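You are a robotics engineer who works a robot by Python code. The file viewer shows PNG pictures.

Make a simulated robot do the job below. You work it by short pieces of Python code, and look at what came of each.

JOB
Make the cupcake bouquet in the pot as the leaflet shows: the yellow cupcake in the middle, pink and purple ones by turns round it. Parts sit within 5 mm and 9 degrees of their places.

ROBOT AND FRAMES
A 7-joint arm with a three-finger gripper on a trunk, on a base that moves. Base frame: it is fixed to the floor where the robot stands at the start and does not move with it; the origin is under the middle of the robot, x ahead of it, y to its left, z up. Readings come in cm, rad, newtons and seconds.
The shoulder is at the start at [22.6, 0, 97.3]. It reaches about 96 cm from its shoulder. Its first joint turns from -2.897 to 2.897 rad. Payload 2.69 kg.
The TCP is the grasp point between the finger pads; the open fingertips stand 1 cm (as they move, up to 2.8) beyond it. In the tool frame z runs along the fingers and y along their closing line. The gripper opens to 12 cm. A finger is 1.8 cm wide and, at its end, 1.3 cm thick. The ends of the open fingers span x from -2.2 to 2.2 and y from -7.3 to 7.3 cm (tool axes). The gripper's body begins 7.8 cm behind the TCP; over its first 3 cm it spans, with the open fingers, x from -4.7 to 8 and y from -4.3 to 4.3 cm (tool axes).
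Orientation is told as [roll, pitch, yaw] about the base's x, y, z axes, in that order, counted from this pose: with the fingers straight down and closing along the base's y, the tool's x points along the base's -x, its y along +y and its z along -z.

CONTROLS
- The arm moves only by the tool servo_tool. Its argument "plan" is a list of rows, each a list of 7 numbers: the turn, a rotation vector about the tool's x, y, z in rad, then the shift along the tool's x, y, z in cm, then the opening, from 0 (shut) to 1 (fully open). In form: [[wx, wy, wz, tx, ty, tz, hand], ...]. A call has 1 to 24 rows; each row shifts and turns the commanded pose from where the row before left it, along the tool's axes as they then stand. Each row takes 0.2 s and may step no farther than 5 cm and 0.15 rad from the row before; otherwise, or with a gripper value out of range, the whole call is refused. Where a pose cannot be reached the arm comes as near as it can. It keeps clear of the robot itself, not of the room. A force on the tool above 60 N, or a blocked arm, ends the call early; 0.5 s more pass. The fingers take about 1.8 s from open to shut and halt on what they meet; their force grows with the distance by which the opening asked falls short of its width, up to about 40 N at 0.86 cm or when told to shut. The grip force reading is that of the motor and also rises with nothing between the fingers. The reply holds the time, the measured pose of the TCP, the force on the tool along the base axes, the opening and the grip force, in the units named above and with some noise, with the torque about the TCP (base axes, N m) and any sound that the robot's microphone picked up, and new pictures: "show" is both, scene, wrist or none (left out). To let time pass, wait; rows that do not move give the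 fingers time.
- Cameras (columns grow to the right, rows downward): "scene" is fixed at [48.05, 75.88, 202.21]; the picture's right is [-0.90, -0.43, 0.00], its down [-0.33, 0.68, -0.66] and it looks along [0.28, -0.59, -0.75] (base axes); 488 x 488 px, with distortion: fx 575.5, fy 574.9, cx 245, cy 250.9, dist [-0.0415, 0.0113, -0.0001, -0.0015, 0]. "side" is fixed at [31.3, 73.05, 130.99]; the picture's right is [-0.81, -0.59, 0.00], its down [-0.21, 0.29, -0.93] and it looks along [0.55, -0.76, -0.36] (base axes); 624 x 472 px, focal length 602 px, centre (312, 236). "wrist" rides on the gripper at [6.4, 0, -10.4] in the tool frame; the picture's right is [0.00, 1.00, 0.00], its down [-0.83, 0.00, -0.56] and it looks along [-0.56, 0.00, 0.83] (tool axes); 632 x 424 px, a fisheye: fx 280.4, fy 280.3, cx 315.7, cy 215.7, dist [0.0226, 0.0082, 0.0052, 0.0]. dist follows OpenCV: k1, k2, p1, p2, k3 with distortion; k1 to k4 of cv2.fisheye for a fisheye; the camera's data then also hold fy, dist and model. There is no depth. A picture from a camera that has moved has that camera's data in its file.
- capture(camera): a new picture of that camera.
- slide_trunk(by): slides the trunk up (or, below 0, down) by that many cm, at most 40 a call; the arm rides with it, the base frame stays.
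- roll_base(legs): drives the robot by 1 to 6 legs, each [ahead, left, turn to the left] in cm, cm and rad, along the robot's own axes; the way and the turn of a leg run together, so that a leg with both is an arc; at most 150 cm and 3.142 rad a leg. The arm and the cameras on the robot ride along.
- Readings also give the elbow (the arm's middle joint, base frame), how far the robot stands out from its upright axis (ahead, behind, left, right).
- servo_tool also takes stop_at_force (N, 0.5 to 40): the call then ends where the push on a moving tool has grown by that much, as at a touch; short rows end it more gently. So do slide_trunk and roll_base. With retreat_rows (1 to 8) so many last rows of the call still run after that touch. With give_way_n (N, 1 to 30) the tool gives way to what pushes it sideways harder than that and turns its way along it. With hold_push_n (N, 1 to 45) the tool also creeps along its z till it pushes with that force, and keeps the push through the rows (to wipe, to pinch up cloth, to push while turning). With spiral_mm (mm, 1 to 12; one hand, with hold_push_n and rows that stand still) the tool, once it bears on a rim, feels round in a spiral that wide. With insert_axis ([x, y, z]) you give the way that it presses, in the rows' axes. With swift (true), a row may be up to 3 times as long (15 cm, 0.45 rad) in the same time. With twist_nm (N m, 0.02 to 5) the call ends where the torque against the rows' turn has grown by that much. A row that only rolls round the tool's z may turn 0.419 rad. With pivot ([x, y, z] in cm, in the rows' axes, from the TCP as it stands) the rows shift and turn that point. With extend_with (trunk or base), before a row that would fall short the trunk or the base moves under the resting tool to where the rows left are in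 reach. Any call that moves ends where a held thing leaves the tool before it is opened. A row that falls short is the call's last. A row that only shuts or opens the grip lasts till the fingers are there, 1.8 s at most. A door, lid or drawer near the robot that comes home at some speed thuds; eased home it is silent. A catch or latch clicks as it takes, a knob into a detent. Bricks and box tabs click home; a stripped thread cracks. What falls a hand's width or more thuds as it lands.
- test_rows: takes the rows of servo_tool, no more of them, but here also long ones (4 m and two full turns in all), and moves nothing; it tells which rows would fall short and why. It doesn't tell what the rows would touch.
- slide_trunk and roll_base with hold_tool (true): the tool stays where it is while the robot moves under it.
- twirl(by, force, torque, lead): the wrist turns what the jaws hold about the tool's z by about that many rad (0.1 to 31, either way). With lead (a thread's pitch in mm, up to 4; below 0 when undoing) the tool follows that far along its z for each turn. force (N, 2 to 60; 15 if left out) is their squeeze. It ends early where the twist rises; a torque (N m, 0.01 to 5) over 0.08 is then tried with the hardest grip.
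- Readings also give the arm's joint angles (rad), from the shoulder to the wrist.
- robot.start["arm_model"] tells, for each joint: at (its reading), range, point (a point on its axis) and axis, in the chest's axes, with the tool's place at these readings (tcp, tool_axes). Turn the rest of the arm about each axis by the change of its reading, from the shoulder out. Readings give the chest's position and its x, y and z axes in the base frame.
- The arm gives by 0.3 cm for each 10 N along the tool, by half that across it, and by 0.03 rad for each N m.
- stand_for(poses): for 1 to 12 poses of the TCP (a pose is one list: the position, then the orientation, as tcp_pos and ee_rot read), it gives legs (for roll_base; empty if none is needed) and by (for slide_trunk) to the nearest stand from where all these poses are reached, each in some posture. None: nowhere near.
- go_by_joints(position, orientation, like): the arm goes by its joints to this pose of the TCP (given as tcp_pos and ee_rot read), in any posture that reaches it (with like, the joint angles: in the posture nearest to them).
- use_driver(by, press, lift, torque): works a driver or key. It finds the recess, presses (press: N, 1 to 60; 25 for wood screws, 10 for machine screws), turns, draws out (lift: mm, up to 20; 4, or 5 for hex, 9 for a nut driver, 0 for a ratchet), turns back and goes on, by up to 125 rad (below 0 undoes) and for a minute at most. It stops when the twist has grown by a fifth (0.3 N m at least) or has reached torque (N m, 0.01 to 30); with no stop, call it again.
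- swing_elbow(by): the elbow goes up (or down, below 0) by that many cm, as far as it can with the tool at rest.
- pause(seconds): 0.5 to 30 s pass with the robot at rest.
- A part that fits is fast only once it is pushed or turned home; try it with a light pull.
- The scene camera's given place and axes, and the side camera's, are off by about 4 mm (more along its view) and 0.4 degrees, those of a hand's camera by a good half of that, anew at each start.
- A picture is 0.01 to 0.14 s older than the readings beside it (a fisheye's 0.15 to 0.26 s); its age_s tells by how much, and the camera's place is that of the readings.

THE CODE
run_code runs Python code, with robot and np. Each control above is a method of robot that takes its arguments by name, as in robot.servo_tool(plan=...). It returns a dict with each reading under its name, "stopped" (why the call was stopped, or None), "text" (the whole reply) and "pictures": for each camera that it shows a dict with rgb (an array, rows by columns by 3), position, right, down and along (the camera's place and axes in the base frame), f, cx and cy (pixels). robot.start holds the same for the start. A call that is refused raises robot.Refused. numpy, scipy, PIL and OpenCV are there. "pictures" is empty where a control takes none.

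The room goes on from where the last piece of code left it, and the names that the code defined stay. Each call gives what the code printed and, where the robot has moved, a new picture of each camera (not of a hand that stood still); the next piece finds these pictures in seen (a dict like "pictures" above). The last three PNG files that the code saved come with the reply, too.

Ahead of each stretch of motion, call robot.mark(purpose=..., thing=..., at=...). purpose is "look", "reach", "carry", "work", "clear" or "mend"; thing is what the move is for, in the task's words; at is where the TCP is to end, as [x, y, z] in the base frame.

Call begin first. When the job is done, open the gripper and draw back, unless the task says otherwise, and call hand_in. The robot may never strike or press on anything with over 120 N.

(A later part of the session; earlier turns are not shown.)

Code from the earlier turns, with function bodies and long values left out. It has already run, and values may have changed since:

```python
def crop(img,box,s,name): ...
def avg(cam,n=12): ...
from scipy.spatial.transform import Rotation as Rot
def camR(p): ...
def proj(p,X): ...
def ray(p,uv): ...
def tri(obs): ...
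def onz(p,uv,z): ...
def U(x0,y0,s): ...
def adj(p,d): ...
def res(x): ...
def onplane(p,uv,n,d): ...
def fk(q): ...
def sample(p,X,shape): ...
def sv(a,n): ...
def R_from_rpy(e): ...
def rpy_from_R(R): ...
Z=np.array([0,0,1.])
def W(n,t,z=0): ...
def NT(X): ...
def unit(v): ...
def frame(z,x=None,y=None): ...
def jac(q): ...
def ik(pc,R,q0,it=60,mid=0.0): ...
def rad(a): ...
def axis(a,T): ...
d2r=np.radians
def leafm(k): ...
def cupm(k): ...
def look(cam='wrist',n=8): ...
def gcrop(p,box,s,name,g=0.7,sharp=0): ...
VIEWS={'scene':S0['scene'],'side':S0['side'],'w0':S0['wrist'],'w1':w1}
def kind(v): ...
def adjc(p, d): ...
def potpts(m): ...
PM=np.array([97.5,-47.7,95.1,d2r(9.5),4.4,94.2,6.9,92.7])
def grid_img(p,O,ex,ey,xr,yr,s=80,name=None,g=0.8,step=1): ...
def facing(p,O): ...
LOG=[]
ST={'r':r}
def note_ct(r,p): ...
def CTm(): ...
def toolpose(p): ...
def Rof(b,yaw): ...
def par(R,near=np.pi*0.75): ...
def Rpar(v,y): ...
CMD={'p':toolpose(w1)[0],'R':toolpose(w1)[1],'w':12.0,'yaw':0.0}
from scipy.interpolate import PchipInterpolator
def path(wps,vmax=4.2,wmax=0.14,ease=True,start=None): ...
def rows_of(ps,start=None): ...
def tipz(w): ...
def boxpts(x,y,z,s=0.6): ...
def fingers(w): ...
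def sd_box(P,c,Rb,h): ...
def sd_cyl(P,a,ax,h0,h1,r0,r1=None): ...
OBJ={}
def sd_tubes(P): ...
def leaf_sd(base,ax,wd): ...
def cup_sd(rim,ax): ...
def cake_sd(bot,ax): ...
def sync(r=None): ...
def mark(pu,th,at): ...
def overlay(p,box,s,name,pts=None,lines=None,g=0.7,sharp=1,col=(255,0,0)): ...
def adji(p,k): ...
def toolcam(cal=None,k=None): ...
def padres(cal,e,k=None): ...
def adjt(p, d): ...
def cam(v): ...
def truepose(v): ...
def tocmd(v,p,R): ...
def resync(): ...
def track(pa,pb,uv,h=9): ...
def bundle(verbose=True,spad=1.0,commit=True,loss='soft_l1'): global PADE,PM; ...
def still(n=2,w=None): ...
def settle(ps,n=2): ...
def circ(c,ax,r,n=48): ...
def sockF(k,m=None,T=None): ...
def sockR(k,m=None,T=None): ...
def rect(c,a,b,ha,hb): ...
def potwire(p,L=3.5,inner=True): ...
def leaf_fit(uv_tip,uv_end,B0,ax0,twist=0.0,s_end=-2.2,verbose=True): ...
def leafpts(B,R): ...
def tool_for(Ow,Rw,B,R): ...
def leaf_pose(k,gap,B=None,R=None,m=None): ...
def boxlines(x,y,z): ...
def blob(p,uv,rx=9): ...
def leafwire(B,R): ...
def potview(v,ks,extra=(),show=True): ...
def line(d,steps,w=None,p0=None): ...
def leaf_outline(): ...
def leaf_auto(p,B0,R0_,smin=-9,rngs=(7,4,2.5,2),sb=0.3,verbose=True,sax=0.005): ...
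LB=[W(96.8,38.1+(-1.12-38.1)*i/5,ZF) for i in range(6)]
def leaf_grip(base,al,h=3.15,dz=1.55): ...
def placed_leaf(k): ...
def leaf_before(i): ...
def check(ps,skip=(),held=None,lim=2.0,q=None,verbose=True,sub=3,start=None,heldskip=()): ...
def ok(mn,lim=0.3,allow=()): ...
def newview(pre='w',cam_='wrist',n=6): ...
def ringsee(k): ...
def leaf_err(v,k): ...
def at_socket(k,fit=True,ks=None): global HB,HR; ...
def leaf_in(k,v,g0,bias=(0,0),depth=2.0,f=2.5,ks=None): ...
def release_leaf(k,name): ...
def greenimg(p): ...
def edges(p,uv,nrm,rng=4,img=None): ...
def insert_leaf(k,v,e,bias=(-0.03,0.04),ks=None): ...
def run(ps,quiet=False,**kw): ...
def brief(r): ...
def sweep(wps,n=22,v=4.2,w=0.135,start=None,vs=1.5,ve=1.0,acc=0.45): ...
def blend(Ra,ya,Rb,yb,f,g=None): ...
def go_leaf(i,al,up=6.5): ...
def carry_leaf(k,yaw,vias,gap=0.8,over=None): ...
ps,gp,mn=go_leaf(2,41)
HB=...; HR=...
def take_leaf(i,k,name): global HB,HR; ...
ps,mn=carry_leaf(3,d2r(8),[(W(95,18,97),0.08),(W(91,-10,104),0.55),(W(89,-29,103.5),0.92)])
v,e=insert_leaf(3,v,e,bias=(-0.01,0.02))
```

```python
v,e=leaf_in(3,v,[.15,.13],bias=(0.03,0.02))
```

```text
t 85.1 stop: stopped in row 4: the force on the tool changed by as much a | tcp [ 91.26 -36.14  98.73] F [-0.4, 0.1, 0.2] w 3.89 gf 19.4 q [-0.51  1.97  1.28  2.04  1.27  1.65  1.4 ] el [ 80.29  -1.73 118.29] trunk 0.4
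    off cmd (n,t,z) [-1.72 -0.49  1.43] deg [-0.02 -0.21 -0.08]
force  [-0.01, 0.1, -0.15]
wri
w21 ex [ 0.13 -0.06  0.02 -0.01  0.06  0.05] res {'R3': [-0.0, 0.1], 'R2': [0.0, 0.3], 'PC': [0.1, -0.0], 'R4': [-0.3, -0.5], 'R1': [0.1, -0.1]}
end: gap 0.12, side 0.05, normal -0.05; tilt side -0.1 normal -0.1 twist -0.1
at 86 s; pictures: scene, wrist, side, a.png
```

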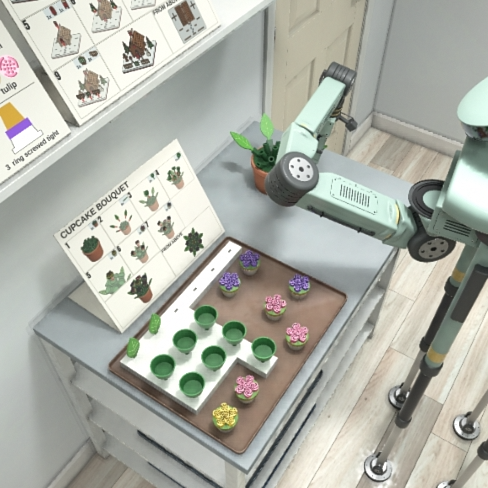

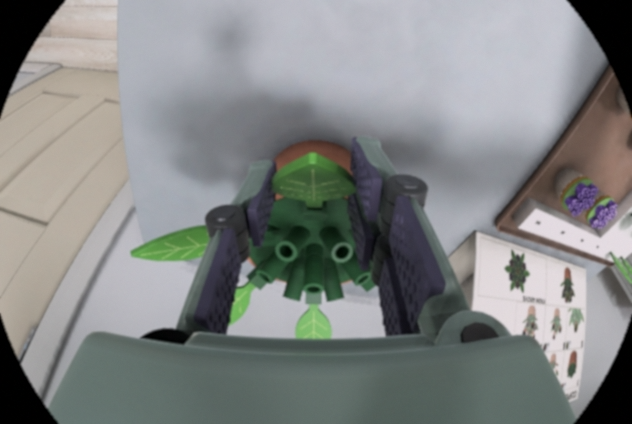

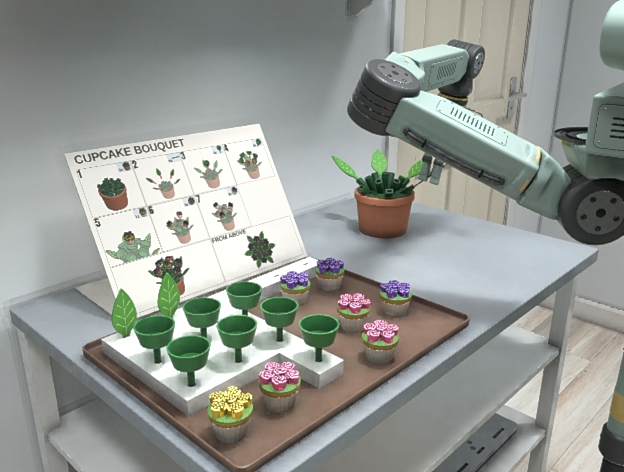

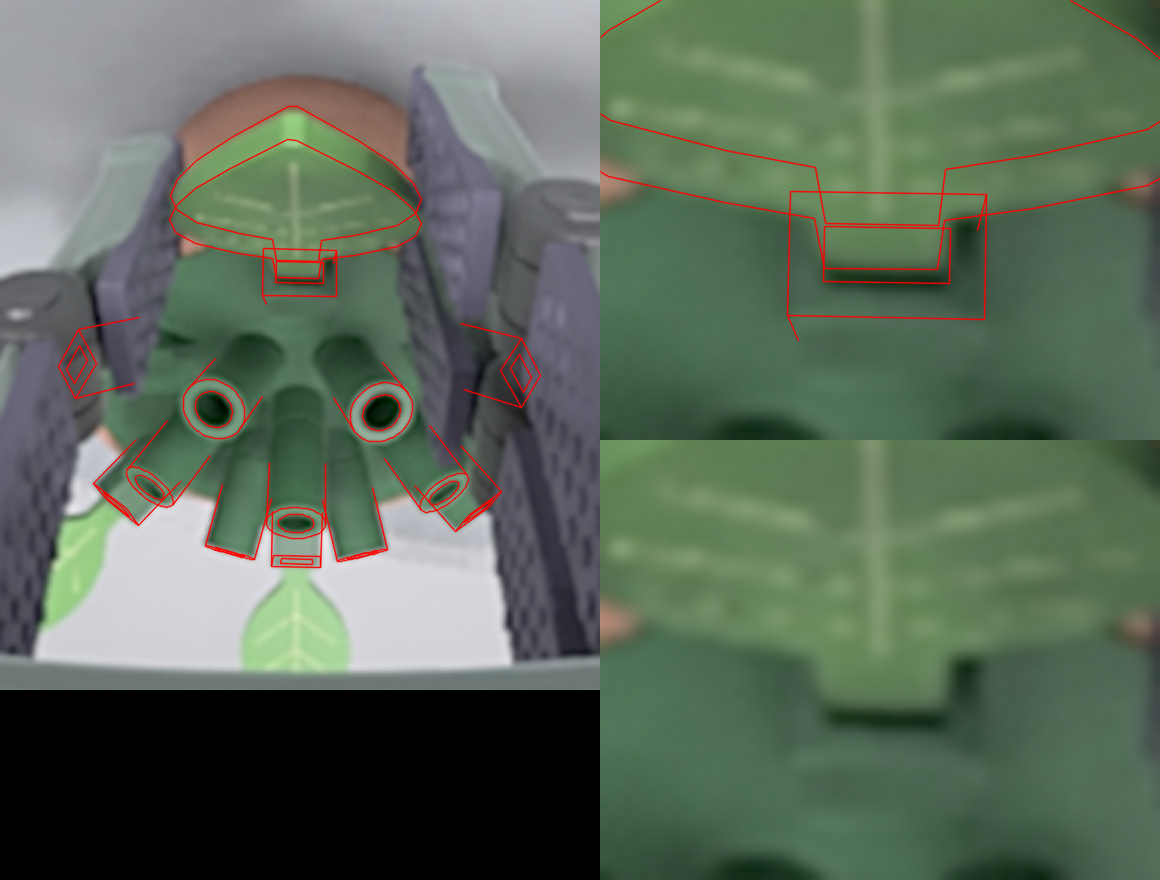

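```python
def leaf_in(k,v,g0,bias=(0,0),depth=2.0,f=2.5,ks=None,wig=0.0):
    resync(); c,ax,t=sockF(k); n=np.cross(ax,t)
    G=[(g,0,0) for g in g0]
    if wig: G+=[(g,wig*a,wig*b) for g,a,b in[(.08,-.7,.7),(.05,-1,0),(.03,-.3,-.7),(.02,.8,-.3),(.0,.7,.7),(-.03,-.3,.6),(-.07,-.3,0)]]+[(-.2,0,0)]
    else: G+=[(.02,0,0),(-.08,0,0),(-.2,0,0)]
    G+=[(g,0,0) for g in[-.4,-.65,-.9,-1.15,-1.4,-1.58]+list(np.arange(-1.7,-depth-0.11,-0.1))]; ps=[]
    for g,a,b in G:
        p,R=leaf_pose(k,g); p,R=tocmd(v,p+(bias[0]+a)*t+(bias[1]+b)*n,R); ps.append(dict(p=p,R=R,w=CMD['w'],yaw=CMD['yaw']))
    r=run(ps[:24],stop_at_force=f,quiet=True)
    r=robot.pause(seconds=0.5); ST['r']=r; print('force',r['text'].split('mean force:')[1][:22])
    return at_socket(k,fit=False,ks=ks)
v,e=leaf_in(3,v,[.13],bias=(-0.01,0.05),wig=0.1,f=3.5)
```

```text
t 90.3 stop: stopped in row 20: the force on the tool changed by as much  | tcp [ 92.89 -35.6   97.56] F [-0.3, 0.3, 0.4] w 3.89 gf 20.4 q [-0.51  1.95  1.32  2.01  1.3   1.63  1.44] el [ 80.67  -1.48 117.51] trunk 0.4
    off cmd (n,t,z) [-0.18  0.04  0.14] deg [-0.02 -0.07 -0.05]
force  [-0.9, 0.34, -0.07]
w
w22 ex [ 0.03 -0.19  0.05 -0.02  0.01  0.15] res {'R3': [-0.1, -0.0], 'R2': [0.2, -0.1], 'PC': [0.2, -0.0], 'R4': [-0.0, -0.2], 'R1': [-2.9, 2.0]}
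end: gap -1.98, side 0.04, normal 0.12; tilt side -0.1 normal -0.1 twist 0.1
at 91 s; pictures: scene, wrist, side, a.png
```

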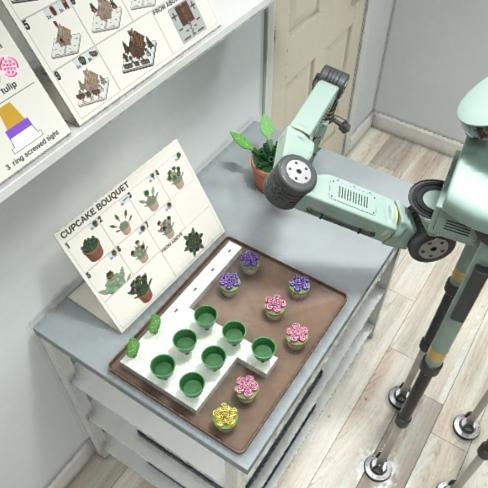

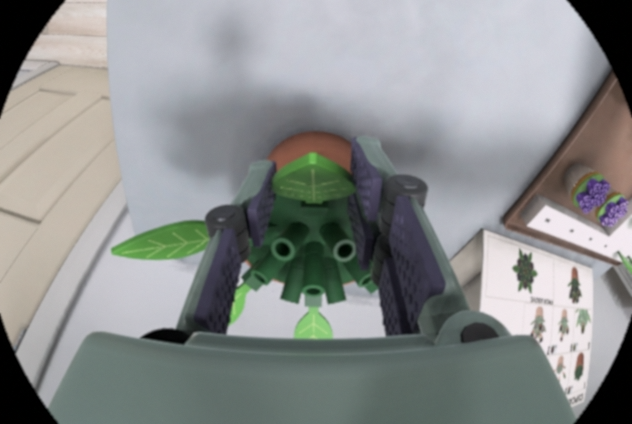

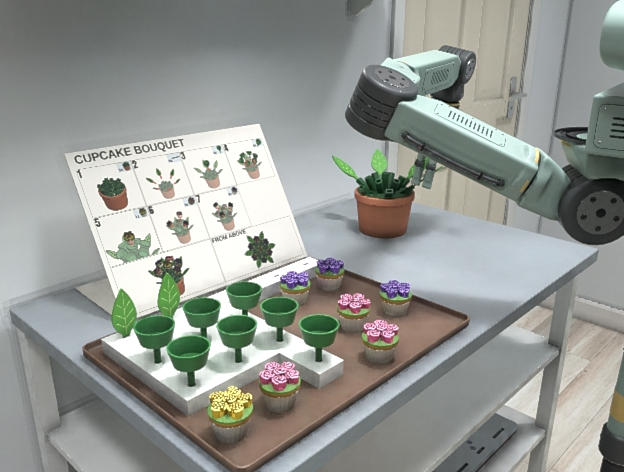

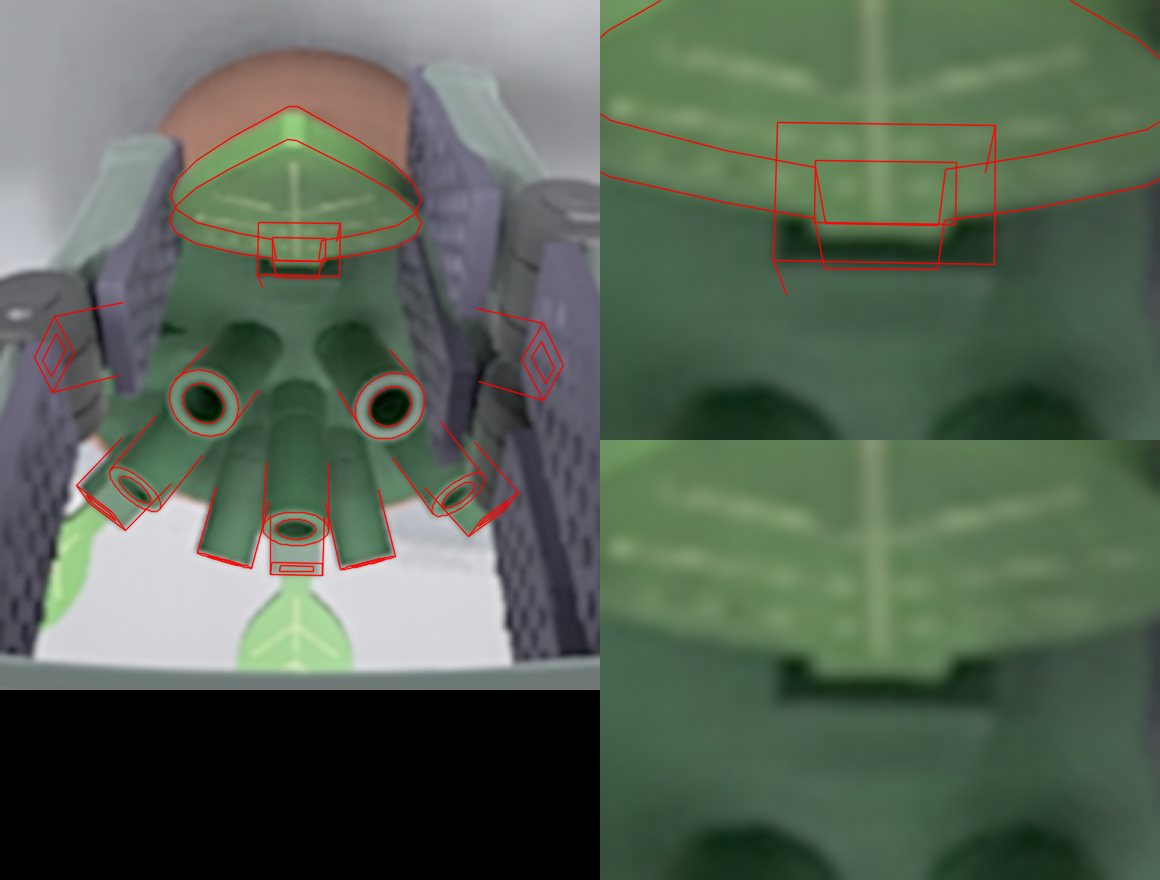

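```python
def release_leaf(k,name):
    mark('clear',name,CMD['p']-6*CMD['R'][:,2]); resync(); run(still(1,5.3),quiet=True); placed_leaf(k)
release_leaf(3,'leaf 4')
ps,gp,mn=go_leaf(1,41)
if ok(mn,allow=('f3',)):
    mark('reach','leaf 5',gp); r=run(ps); HB,HR=leaf_before(1)
```

```text
speed x1.40
24 rows; ikerr 0.00 q_end [-1.63  1.35  1.25  1.54  1.6   1.19  0.31] margin [1.21 0.16 1.27 0.43 1.26 0.27 1.55] elbow z min 97 near: [('fing-L2', 0.5, 20), ('fing-f3', 0.6, 0), ('fing-foam', 0.9, 21), ('fing-L1', 1.2, 20), ('body-c2', 1.5, 21), ('body-c3', 1.6, 21), ('body-c1', 1.9, 21)]
t 96.3 stop:  | tcp [95.41 30.32 89.07] F [0.4, -0.4, 0.0] w 5.22 gf 0.0 q [-1.65  1.37  1.26  1.55  1.58  1.18  0.3 ] el [47.92 16.78 97.  ] trunk 0.4
    ['mean force: [-0.23, 0.06, -0.33]']
    off cmd (n,t,z) [-0.31  0.01  0.05] deg [-0.23 -0.05  0.25]
leaf in tool [-2.04  0.17  4.15] end [-3.44  0.15  5.85] alpha 39.7 side 0.4 twist -0.4 rms 0.17 off -0.78
   expected [-1.91  0.07  4.26] widest at [-0.03  0.19  1.73]
at 96 s; pictures: scene, wrist, side, a.png
```

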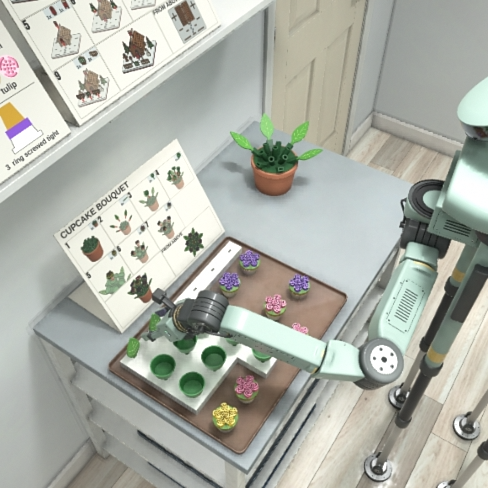

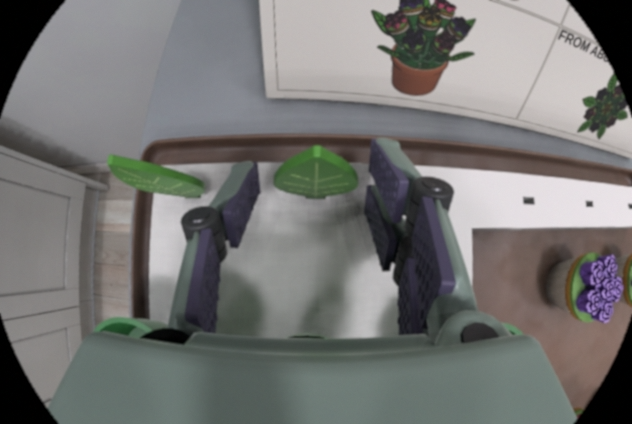

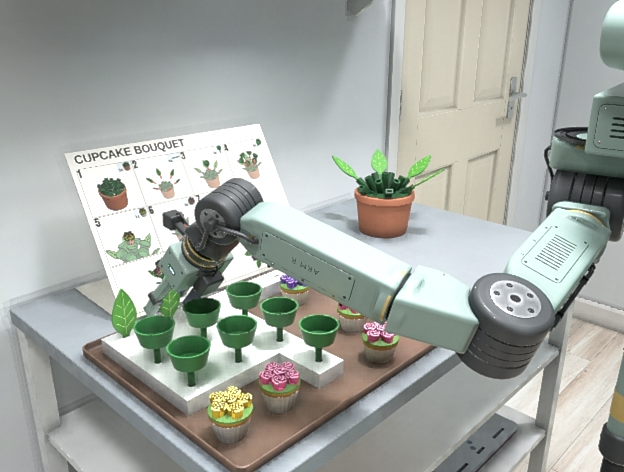

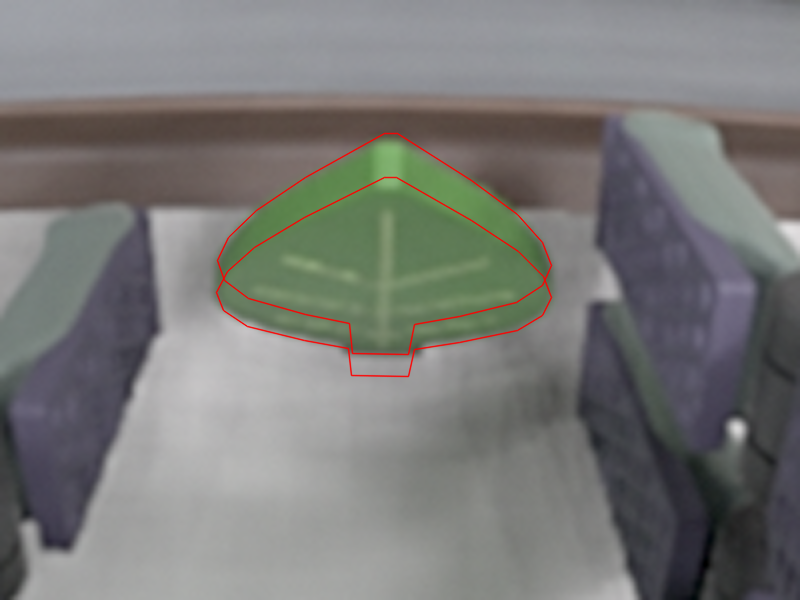

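```python
def potshift(v):
    pn,Rn=toolpose(VIEWS[v]); pt,Rt=truepose(v); X=potpts(PM)['PC']; return NT(pn+Rn@Rt.T@(X-pt)-X),np.degrees(Rot.from_matrix(Rn@Rt.T).as_rotvec()[2])
for v_ in ['w9','w10']+[f'w{i}' for i in range(11,23)]: print(v_,*potshift(v_))
take_leaf(1,2,'leaf 5')
print(NT(leaf_pose(2,.8)[0]))
ps,mn=carry_leaf(2,d2r(-52),[(W(95,26,97),0.05),(W(91,0,104),0.55),(W(92,-18,103.5),0.92)])
if ok(mn):
    r=run(ps); r=robot.pause(seconds=0.5); v,e=at_socket(2)
```

```text
w9 [-0.06 -0.05 -0.01] -0.01350380793315444
w10 [-0.04 -0.09  0.08] -0.0027607669699558604
w11 [-0.1   0.1   0.16] 0.012942727289274553
w12 [-0.07  0.01  0.04] 0.005970503830788634
w13 [-0.17  0.01  0.04] 0.03144746786916922
w14 [-0.13  0.1   0.04] 0.05129580863627275
w15 [-0.02  0.12  0.03] -0.026328177147146296
w16 [-0.13  0.07  0.17] 0.062270717395652896
w17 [-0.1   0.11  0.1 ] 0.0172619476113822
w18 [-0.05  0.24  0.09] 0.10323242272650057
w19 [0.12 0.11 0.05] 0.023398384062177858
w20 [ 0.11  0.12 -0.02] 0.0877178091728324
w21 [0.1  0.1  0.05] 0.04702214246041322
w22 [-0.04  0.22  0.05] 0.14044696588637842
grip 3.88 19.6 F [0.5, -0.2, 0.2]
leaf in tool [-2.15  0.02  4.13] end [-3.55 -0.    5.83] alpha 39.4 side 0.7 twist -0.5 rms 0.13 off -0.85
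[ 93.73 -24.76  99.3 ]
speed x1.88
24 rows; ikerr 0.00 q_end [-0.84  1.76  1.15  2.06  1.27  1.67  2.73] margin [1.2  0.37 1.34 0.45 1.32 0.29 0.26] elbow z min 100 near: [('held-tubes', 0.8, 21), ('held-foam', 1.1, 0), ('held-pot', 2.3, 21)]
t 104.1 stop:  | tcp [ 93.65 -24.91  99.34] F [-0.1, 0.3, -0.5] w 3.88 gf 19.2 q [-0.84  1.77  1.15  2.06  1.26  1.66  2.73] el [ 74.29   8.67 111.62] trunk 0.4
    ['mean force: [-0.01, 0.3, -0.23]']
    off cmd (n,t,z) [ 0.15 -0.16 -0.01] deg [-0.03 -0.24 -0.06]
w23 ex [ 0.16 -0.16 -0.02 -0.04  0.02  0.05] res {'R2': [-0.1, 0.1], 'R1': [-0.2, 0.0], 'PC': [0.2, -0.2], 'R3': [-0.3, -0.5], 'R0': [0.8, 5.5]}
leaf in tool [-2.17  0.08  4.12] end [-3.57  0.07  5.82] alpha 39.4 side 0.0 twist 0.3 rms 0.33 off -0.59
end: gap 0.73, side 0.08, normal 0.08; tilt side 0.8 normal -0.2 twist -0.6
at 105 s; pictures: scene, wrist, side, a.png
```

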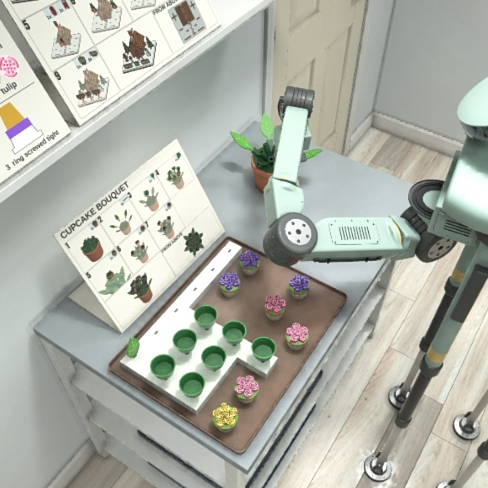

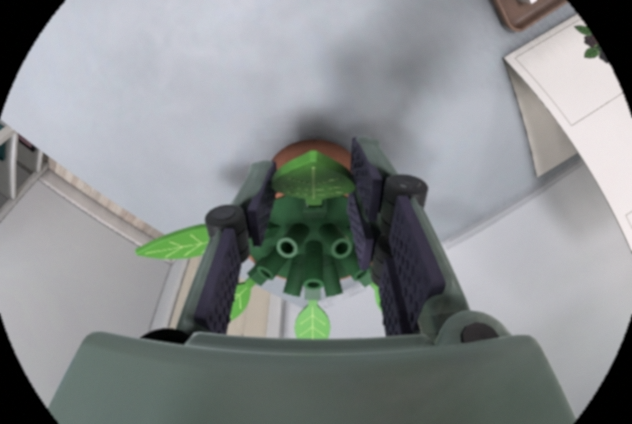

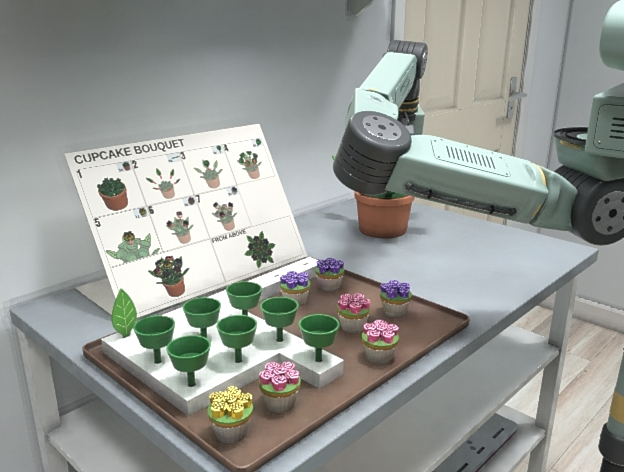

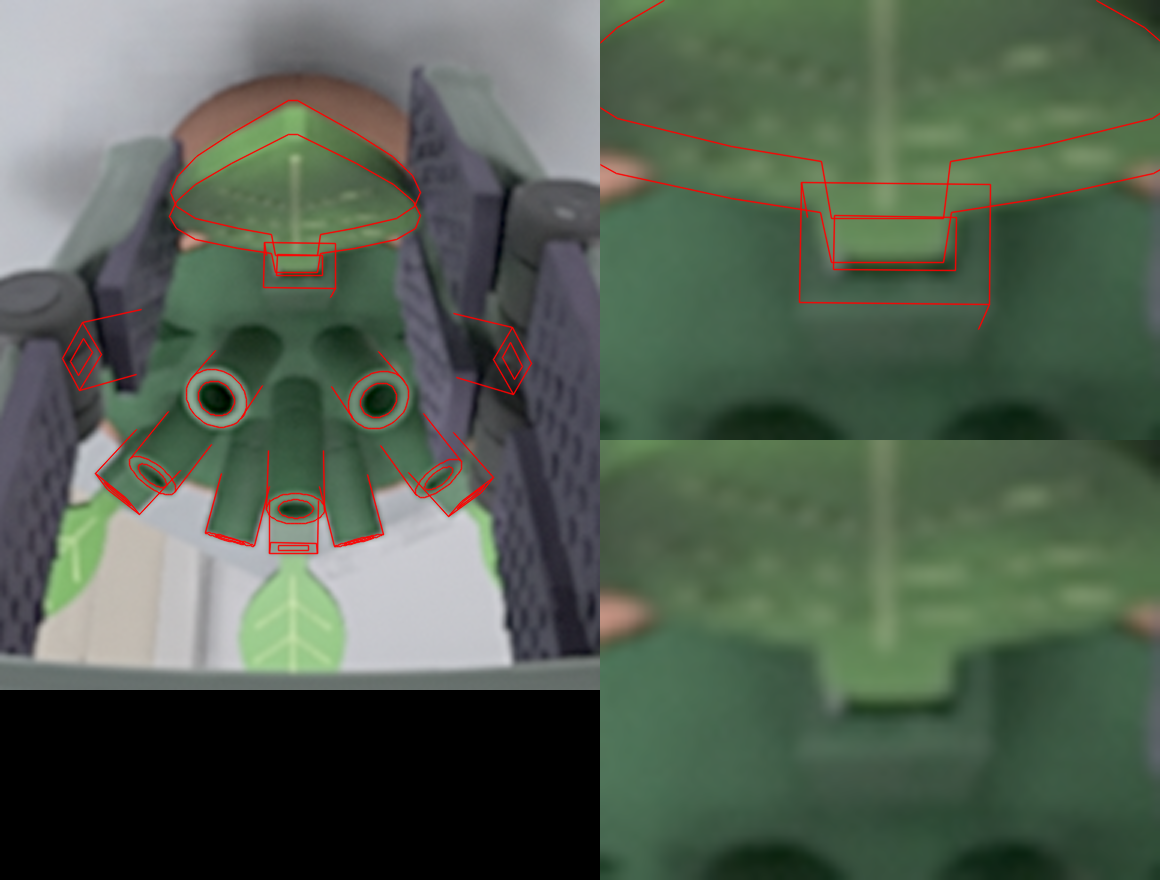

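```python
ks=['R2','R1','PC','R3']; potview(v,ks); leaf_err(v,2)
v,e=leaf_in(2,v,[.55,.35,.18],bias=(-0.01,0.05),wig=0.09,f=3.2,ks=ks)
```

```text
w23 ex [ 0.12 -0.17  0.03  0.    0.05  0.05] res {'R2': [-0.1, 0.1], 'R1': [0.0, 0.1], 'PC': [0.3, -0.0], 'R3': [-0.4, -0.3]}
end: gap 0.67, side 0.08, normal 0.08; tilt side 0.7 normal -0.2 twist -0.6
t 109.6 stop: stopped in row 22: the force on the tool changed by as much  | tcp [ 95.28 -26.18  97.67] F [0.3, 0.2, 0.7] w 3.88 gf 18.7 q [-0.79  1.76  1.2   2.02  1.3   1.64  2.75] el [ 75.6    7.33 111.29] trunk 0.4
    off cmd (n,t,z) [-0.28  0.12  0.16] deg [0.4  0.24 0.06]
force  [0.55, 0.06, 0.01]
wr
w24 ex [-0.01 -0.05  0.01 -0.01  0.03  0.03] res {'R2': [-0.0, 0.1], 'R1': [-0.1, 0.1], 'PC': [0.1, -0.0], 'R3': [-0.1, -0.3]}
end: gap -1.83, side -0.04, normal 0.05; tilt side 0.1 normal 0.4 twist 0.0
at 110 s; pictures: scene, wrist, side, a.png
```

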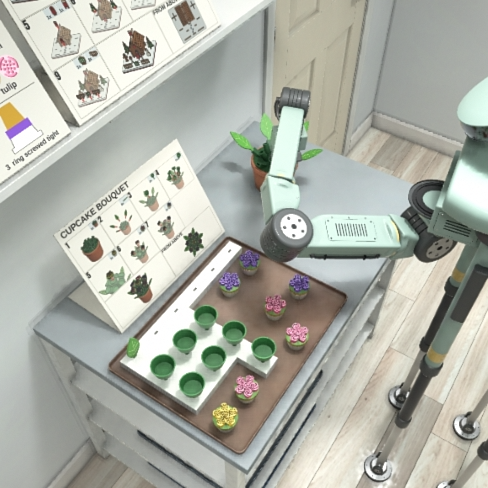

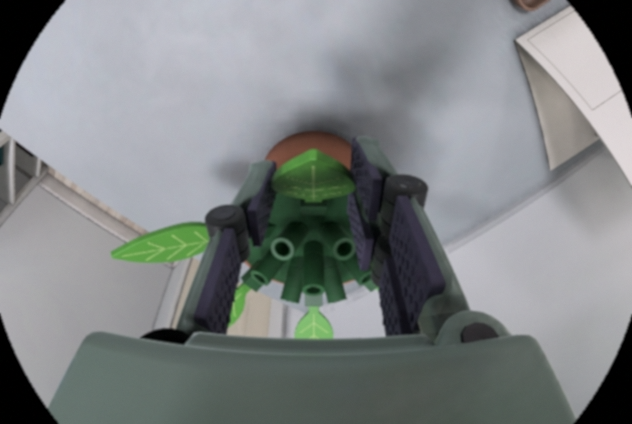

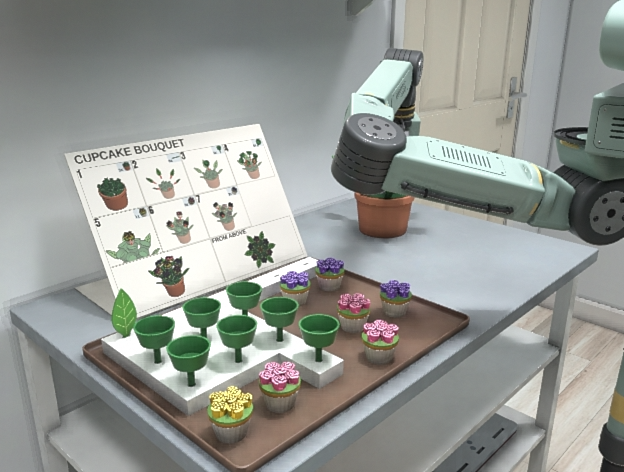

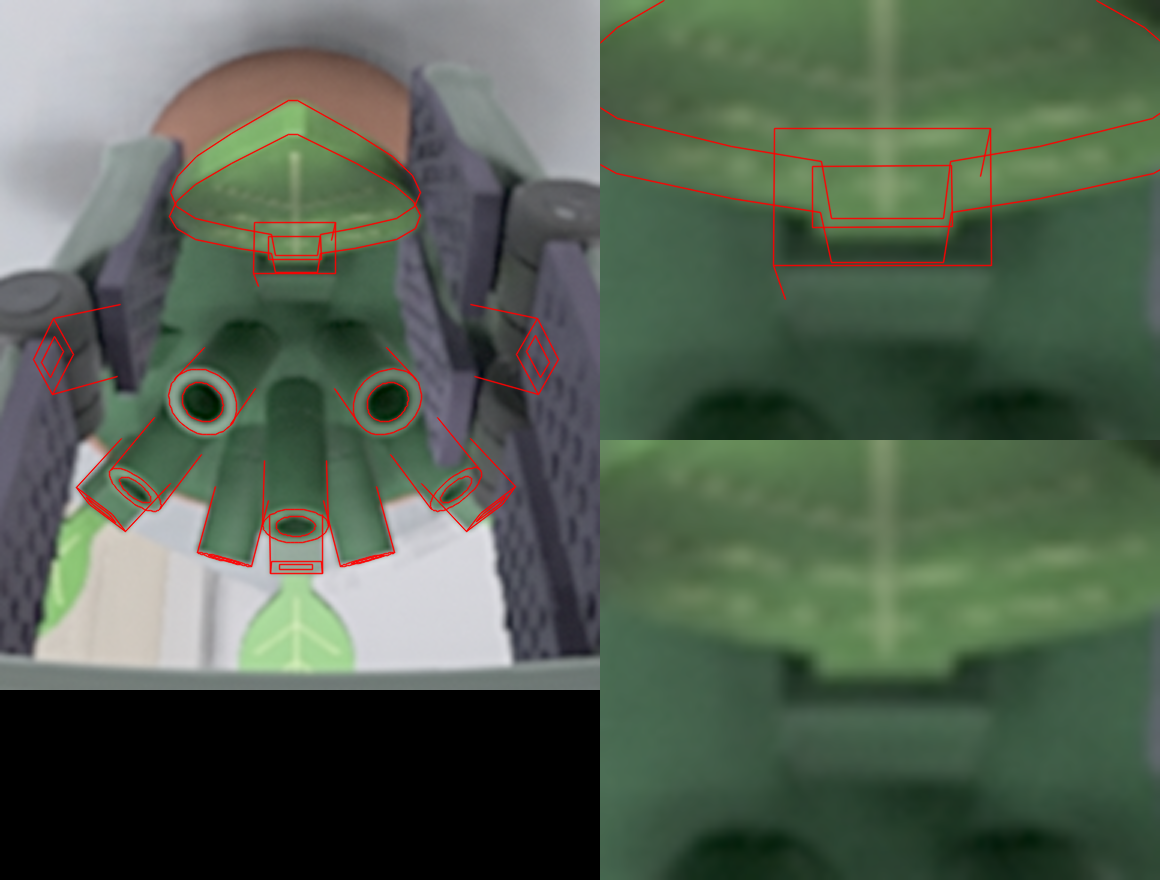

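```python
release_leaf(2,'leaf 5')
ps,gp,mn=go_leaf(0,41)
if ok(mn,allow=('f2',)):
    mark('reach','leaf 6',gp); r=run(ps); HB,HR=leaf_before(0)
```

```text
speed x2.12
24 rows; ikerr 0.00 q_end [-1.55  1.48  1.34  1.19  1.38  1.13  0.57] margin [1.24 0.34 1.23 0.55 1.49 0.27 0.24] elbow z min 101 near: [('fing-L1', 0.5, 20), ('fing-f2', 0.6, 1), ('fing-foam', 0.9, 21), ('body-c1', 1.4, 21), ('body-c2', 1.5, 21)]
t 115.5 stop:  | tcp [95.74 38.15 88.7 ] F [-0.1, -0.5, -0.1] w 5.26 gf 0.1 q [-1.55  1.49  1.35  1.18  1.36  1.13  0.58] el [ 51.47  17.54 100.79] trunk 0.4
    ['mean force: [0.29, -0.52, 0.19]']
    off cmd (n,t,z) [ 0.18 -0.02 -0.38] deg [-0.36  0.02 -0.12]
leaf in tool [-2.07  0.16  3.55] end [-3.48  0.13  5.24] alpha 39.6 side 0.7 twist -0.2 rms 0.13 off -1.02
   expected [-1.99  0.02  3.61] widest at [-0.06  0.2   1.12]
at 116 s; pictures: scene, wrist, side, a.png
```

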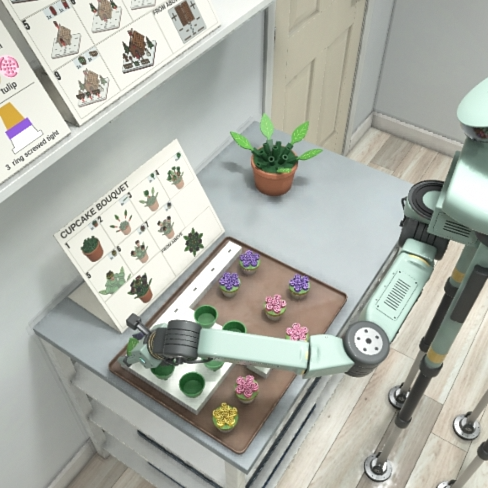

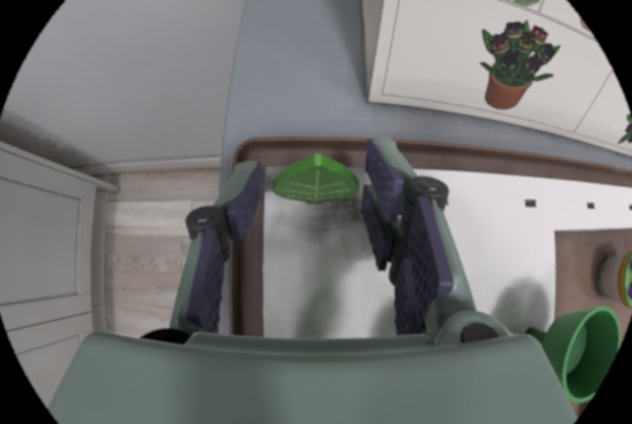

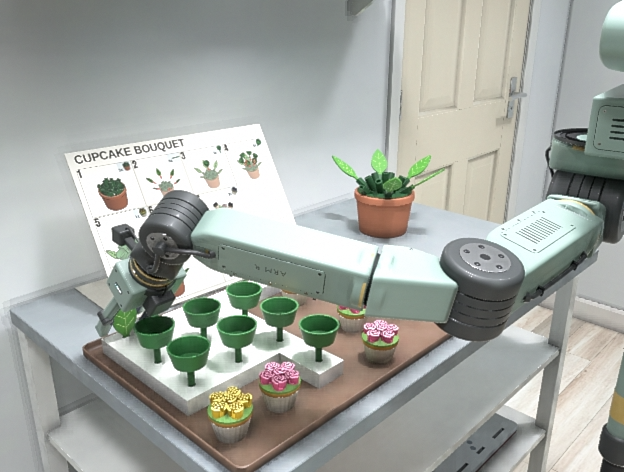

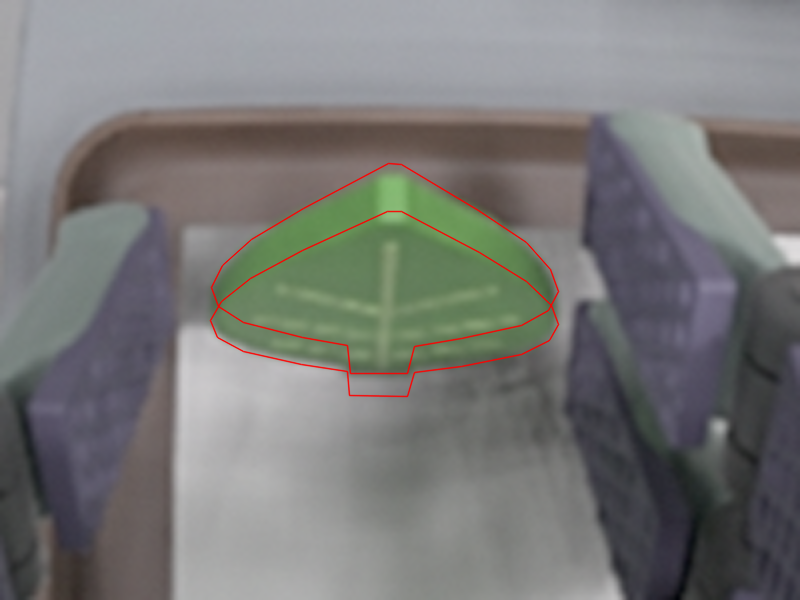

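```python
EST={'p':None,'R':None}
_run=run
def run(ps,quiet=False,**kw):
    if EST['p'] is None: EST['p'],EST['R']=sync()
    a=dict(CMD); r=_run(ps,quiet,**kw); b=ps[-1]
    p=EST['p']+EST['R']@a['R'].T@(b['p']-a['p']); R=EST['R']@a['R'].T@b['R']
    dr=Rot.from_matrix(ST['R']@R.T).as_rotvec()
    if r['stopped'] or np.linalg.norm(ST['p']-p)>1: p=ST['p'].copy()
    if np.linalg.norm(dr)>0.02: R=ST['R'].copy(); dr*=0
    if not quiet: print('    servo err',NT(ST['p']-p),NT(dr)*57.3)
    EST['p']=p+0.35*(ST['p']-p); EST['R']=Rot.from_rotvec(0.25*dr).as_matrix()@R
    return r
def resync_long():
    resync()
    if EST['p'] is not None: CMD.update(p=EST['p'].copy(),R=EST['R'].copy())
take_leaf(0,1,'leaf 6')
print(NT(leaf_pose(1,.8)[0]))
ps,mn=carry_leaf(1,d2r(248),[(W(95,34,97),0.05),(W(95,5,104),0.5),(W(101,-14,104),0.92)])
if ok(mn):
    r=run(ps); r=robot.pause(seconds=0.5); v,e=at_socket(1,ks=['R1','R0','PC','R2'])
```

```text
grip 3.88 17.8 F [-0.3, 0.5, 0.1]
leaf in tool [-2.25 -0.01  3.81] end [-3.64 -0.05  5.51] alpha 39.5 side 1.0 twist -0.4 rms 0.18 off -0.69
[105.18 -21.4   98.97]
22 rows; ikerr 0.00 q_end [-0.7   1.95  1.48  1.51  1.04  1.59 -2.07] margin [1.22 0.1  1.07 0.72 1.53 0.4  0.93] elbow z min 104 near: [('held-tubes', 0.8, 19), ('held-foam', 1.2, 0), ('held-pot', 2.3, 19)]
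t 122.7 stop:  | tcp [105.22 -21.47  98.72] F [0.7, 0.5, 0.3] w 3.88 gf 18.4 q [-0.7   1.95  1.48  1.52  1.04  1.58 -2.07] el [ 76.71   3.79 116.86] trunk 0.4
    ['mean force: [0.13, 0.3, -0.03]']
    off cmd (n,t,z) [ 0.11 -0.03 -0.3 ] deg [ 0.15 -0.46  0.17]
    servo err [-0.   -0.09 -0.11] [ 0.06 -0.31  0.13]
w25 ex [ 0.01  0.04  0.02 -0.01  0.03 -0.02] res {'R1': [-0.0, 0.1], 'R0': [-0.0, 0.0], 'PC': [0.2, -0.1], 'R2': [-0.0, -0.1]}
leaf in tool [-2.27  0.07  3.79] end [-3.68  0.06  5.49] alpha 39.8 side 0.2 twist -0.1 rms 0.33 off -0.43
end: gap 0.61, side -0.31, normal -0.25; tilt side 1.2 normal 0.0 twist -0.1
at 123 s; pictures: scene, wrist, side, a.png
```

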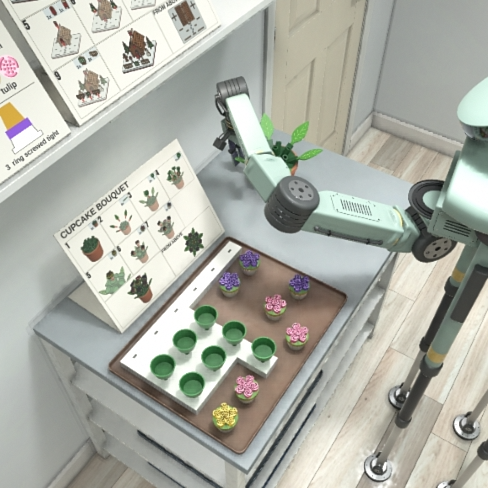

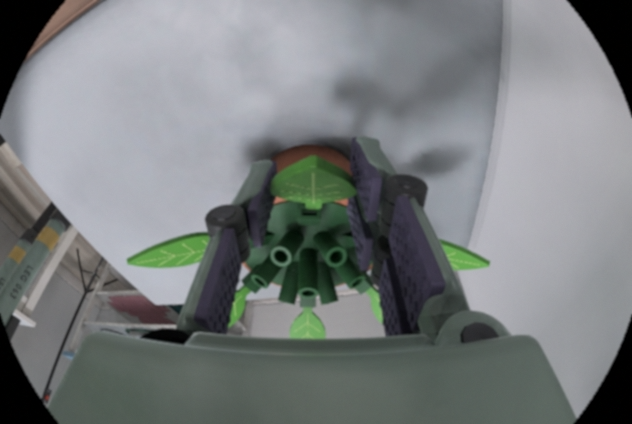

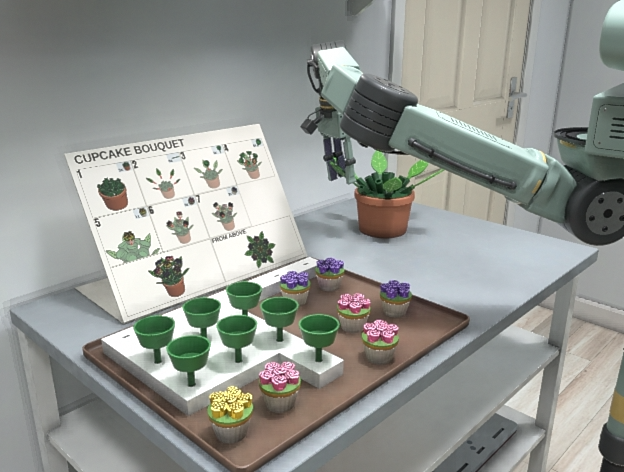

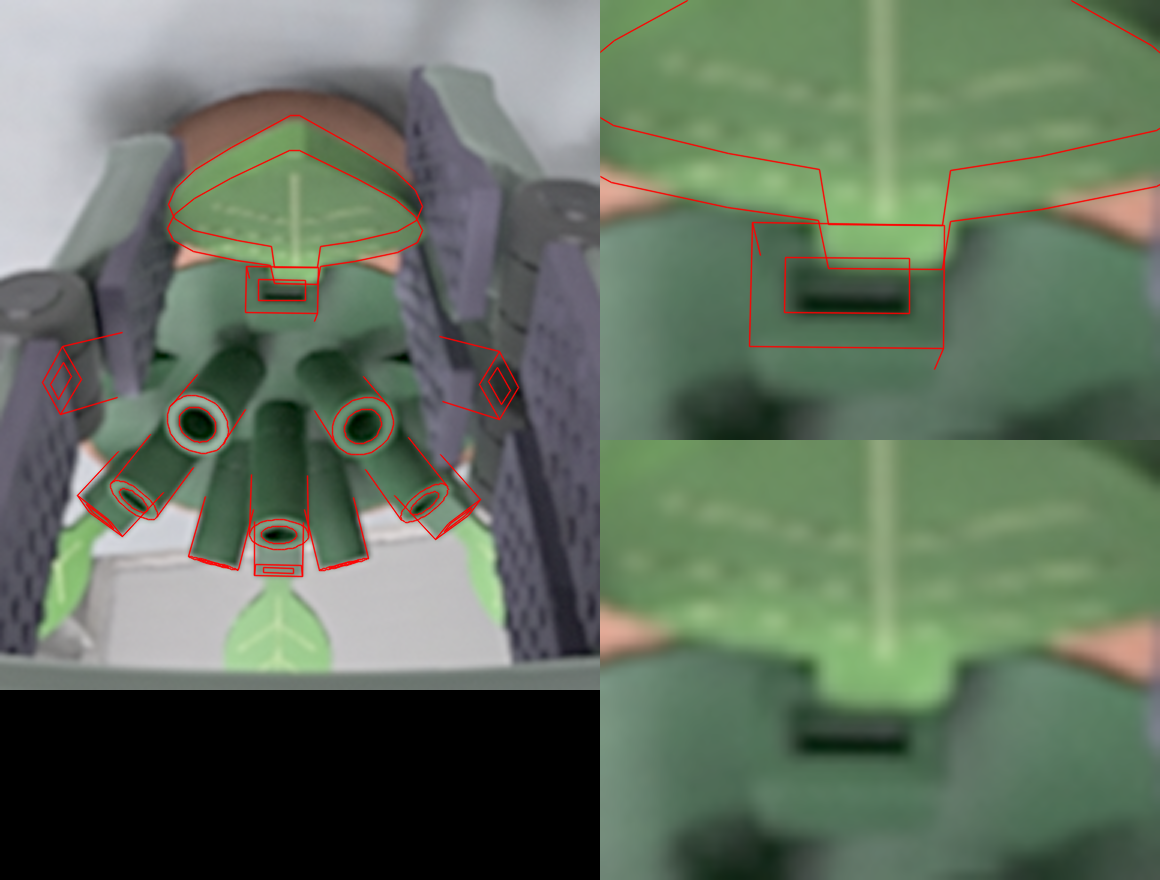

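```python
def insert_leaf(k,v,e,bias=(-0.015,0.05),ks=None):
    c,ax,t=sockF(k); n=np.cross(ax,t); ps=[]; resync()
    for g,f in((e[0]-0.08,0.7),(0.42,1),(0.3,1)):
        p,R=leaf_pose(k,g); p,R=tocmd(v,p+(bias[0]*f+e[1]*(1-f))*t+(bias[1]*f+e[2]*(1-f))*n,R); ps.append(dict(p=p,R=R,w=CMD['w'],yaw=CMD['yaw']))
    run(settle(ps,3),quiet=True); v,e=at_socket(k,fit=False,ks=ks)
    if max(abs(e[1]),abs(e[2]))>0.22: print('still off'); return v,e
    return leaf_in(k,v,[e[0]-0.07,0.15],bias=bias,wig=0.09,f=3.2,ks=ks)
v,e=insert_leaf(1,v,e,ks=['R1','R0','PC','R2'])
```

```text
w26 ex [-0.18  0.08 -0.05 -0.03 -0.   -0.02] res {'R1': [-0.0, 0.2], 'R0': [-0.0, 0.1], 'PC': [0.1, 0.0], 'R2': [0.0, -0.2]}
end: gap 0.30, side 0.02, normal -0.01; tilt side -0.0 normal -0.0 twist -0.0
force  [0.23, 0.5, 0.57]
wri
w27 ex [-0.05  0.07 -0.02 -0.    0.01 -0.03] res {'R1': [-0.0, 0.2], 'R0': [0.0, 0.0], 'PC': [0.1, -0.1], 'R2': [-0.0, -0.1]}
end: gap -1.95, side 0.02, normal -0.02; tilt side 0.1 normal 0.0 twist 0.0
at 129 s; pictures: scene, wrist, side, a.png
```

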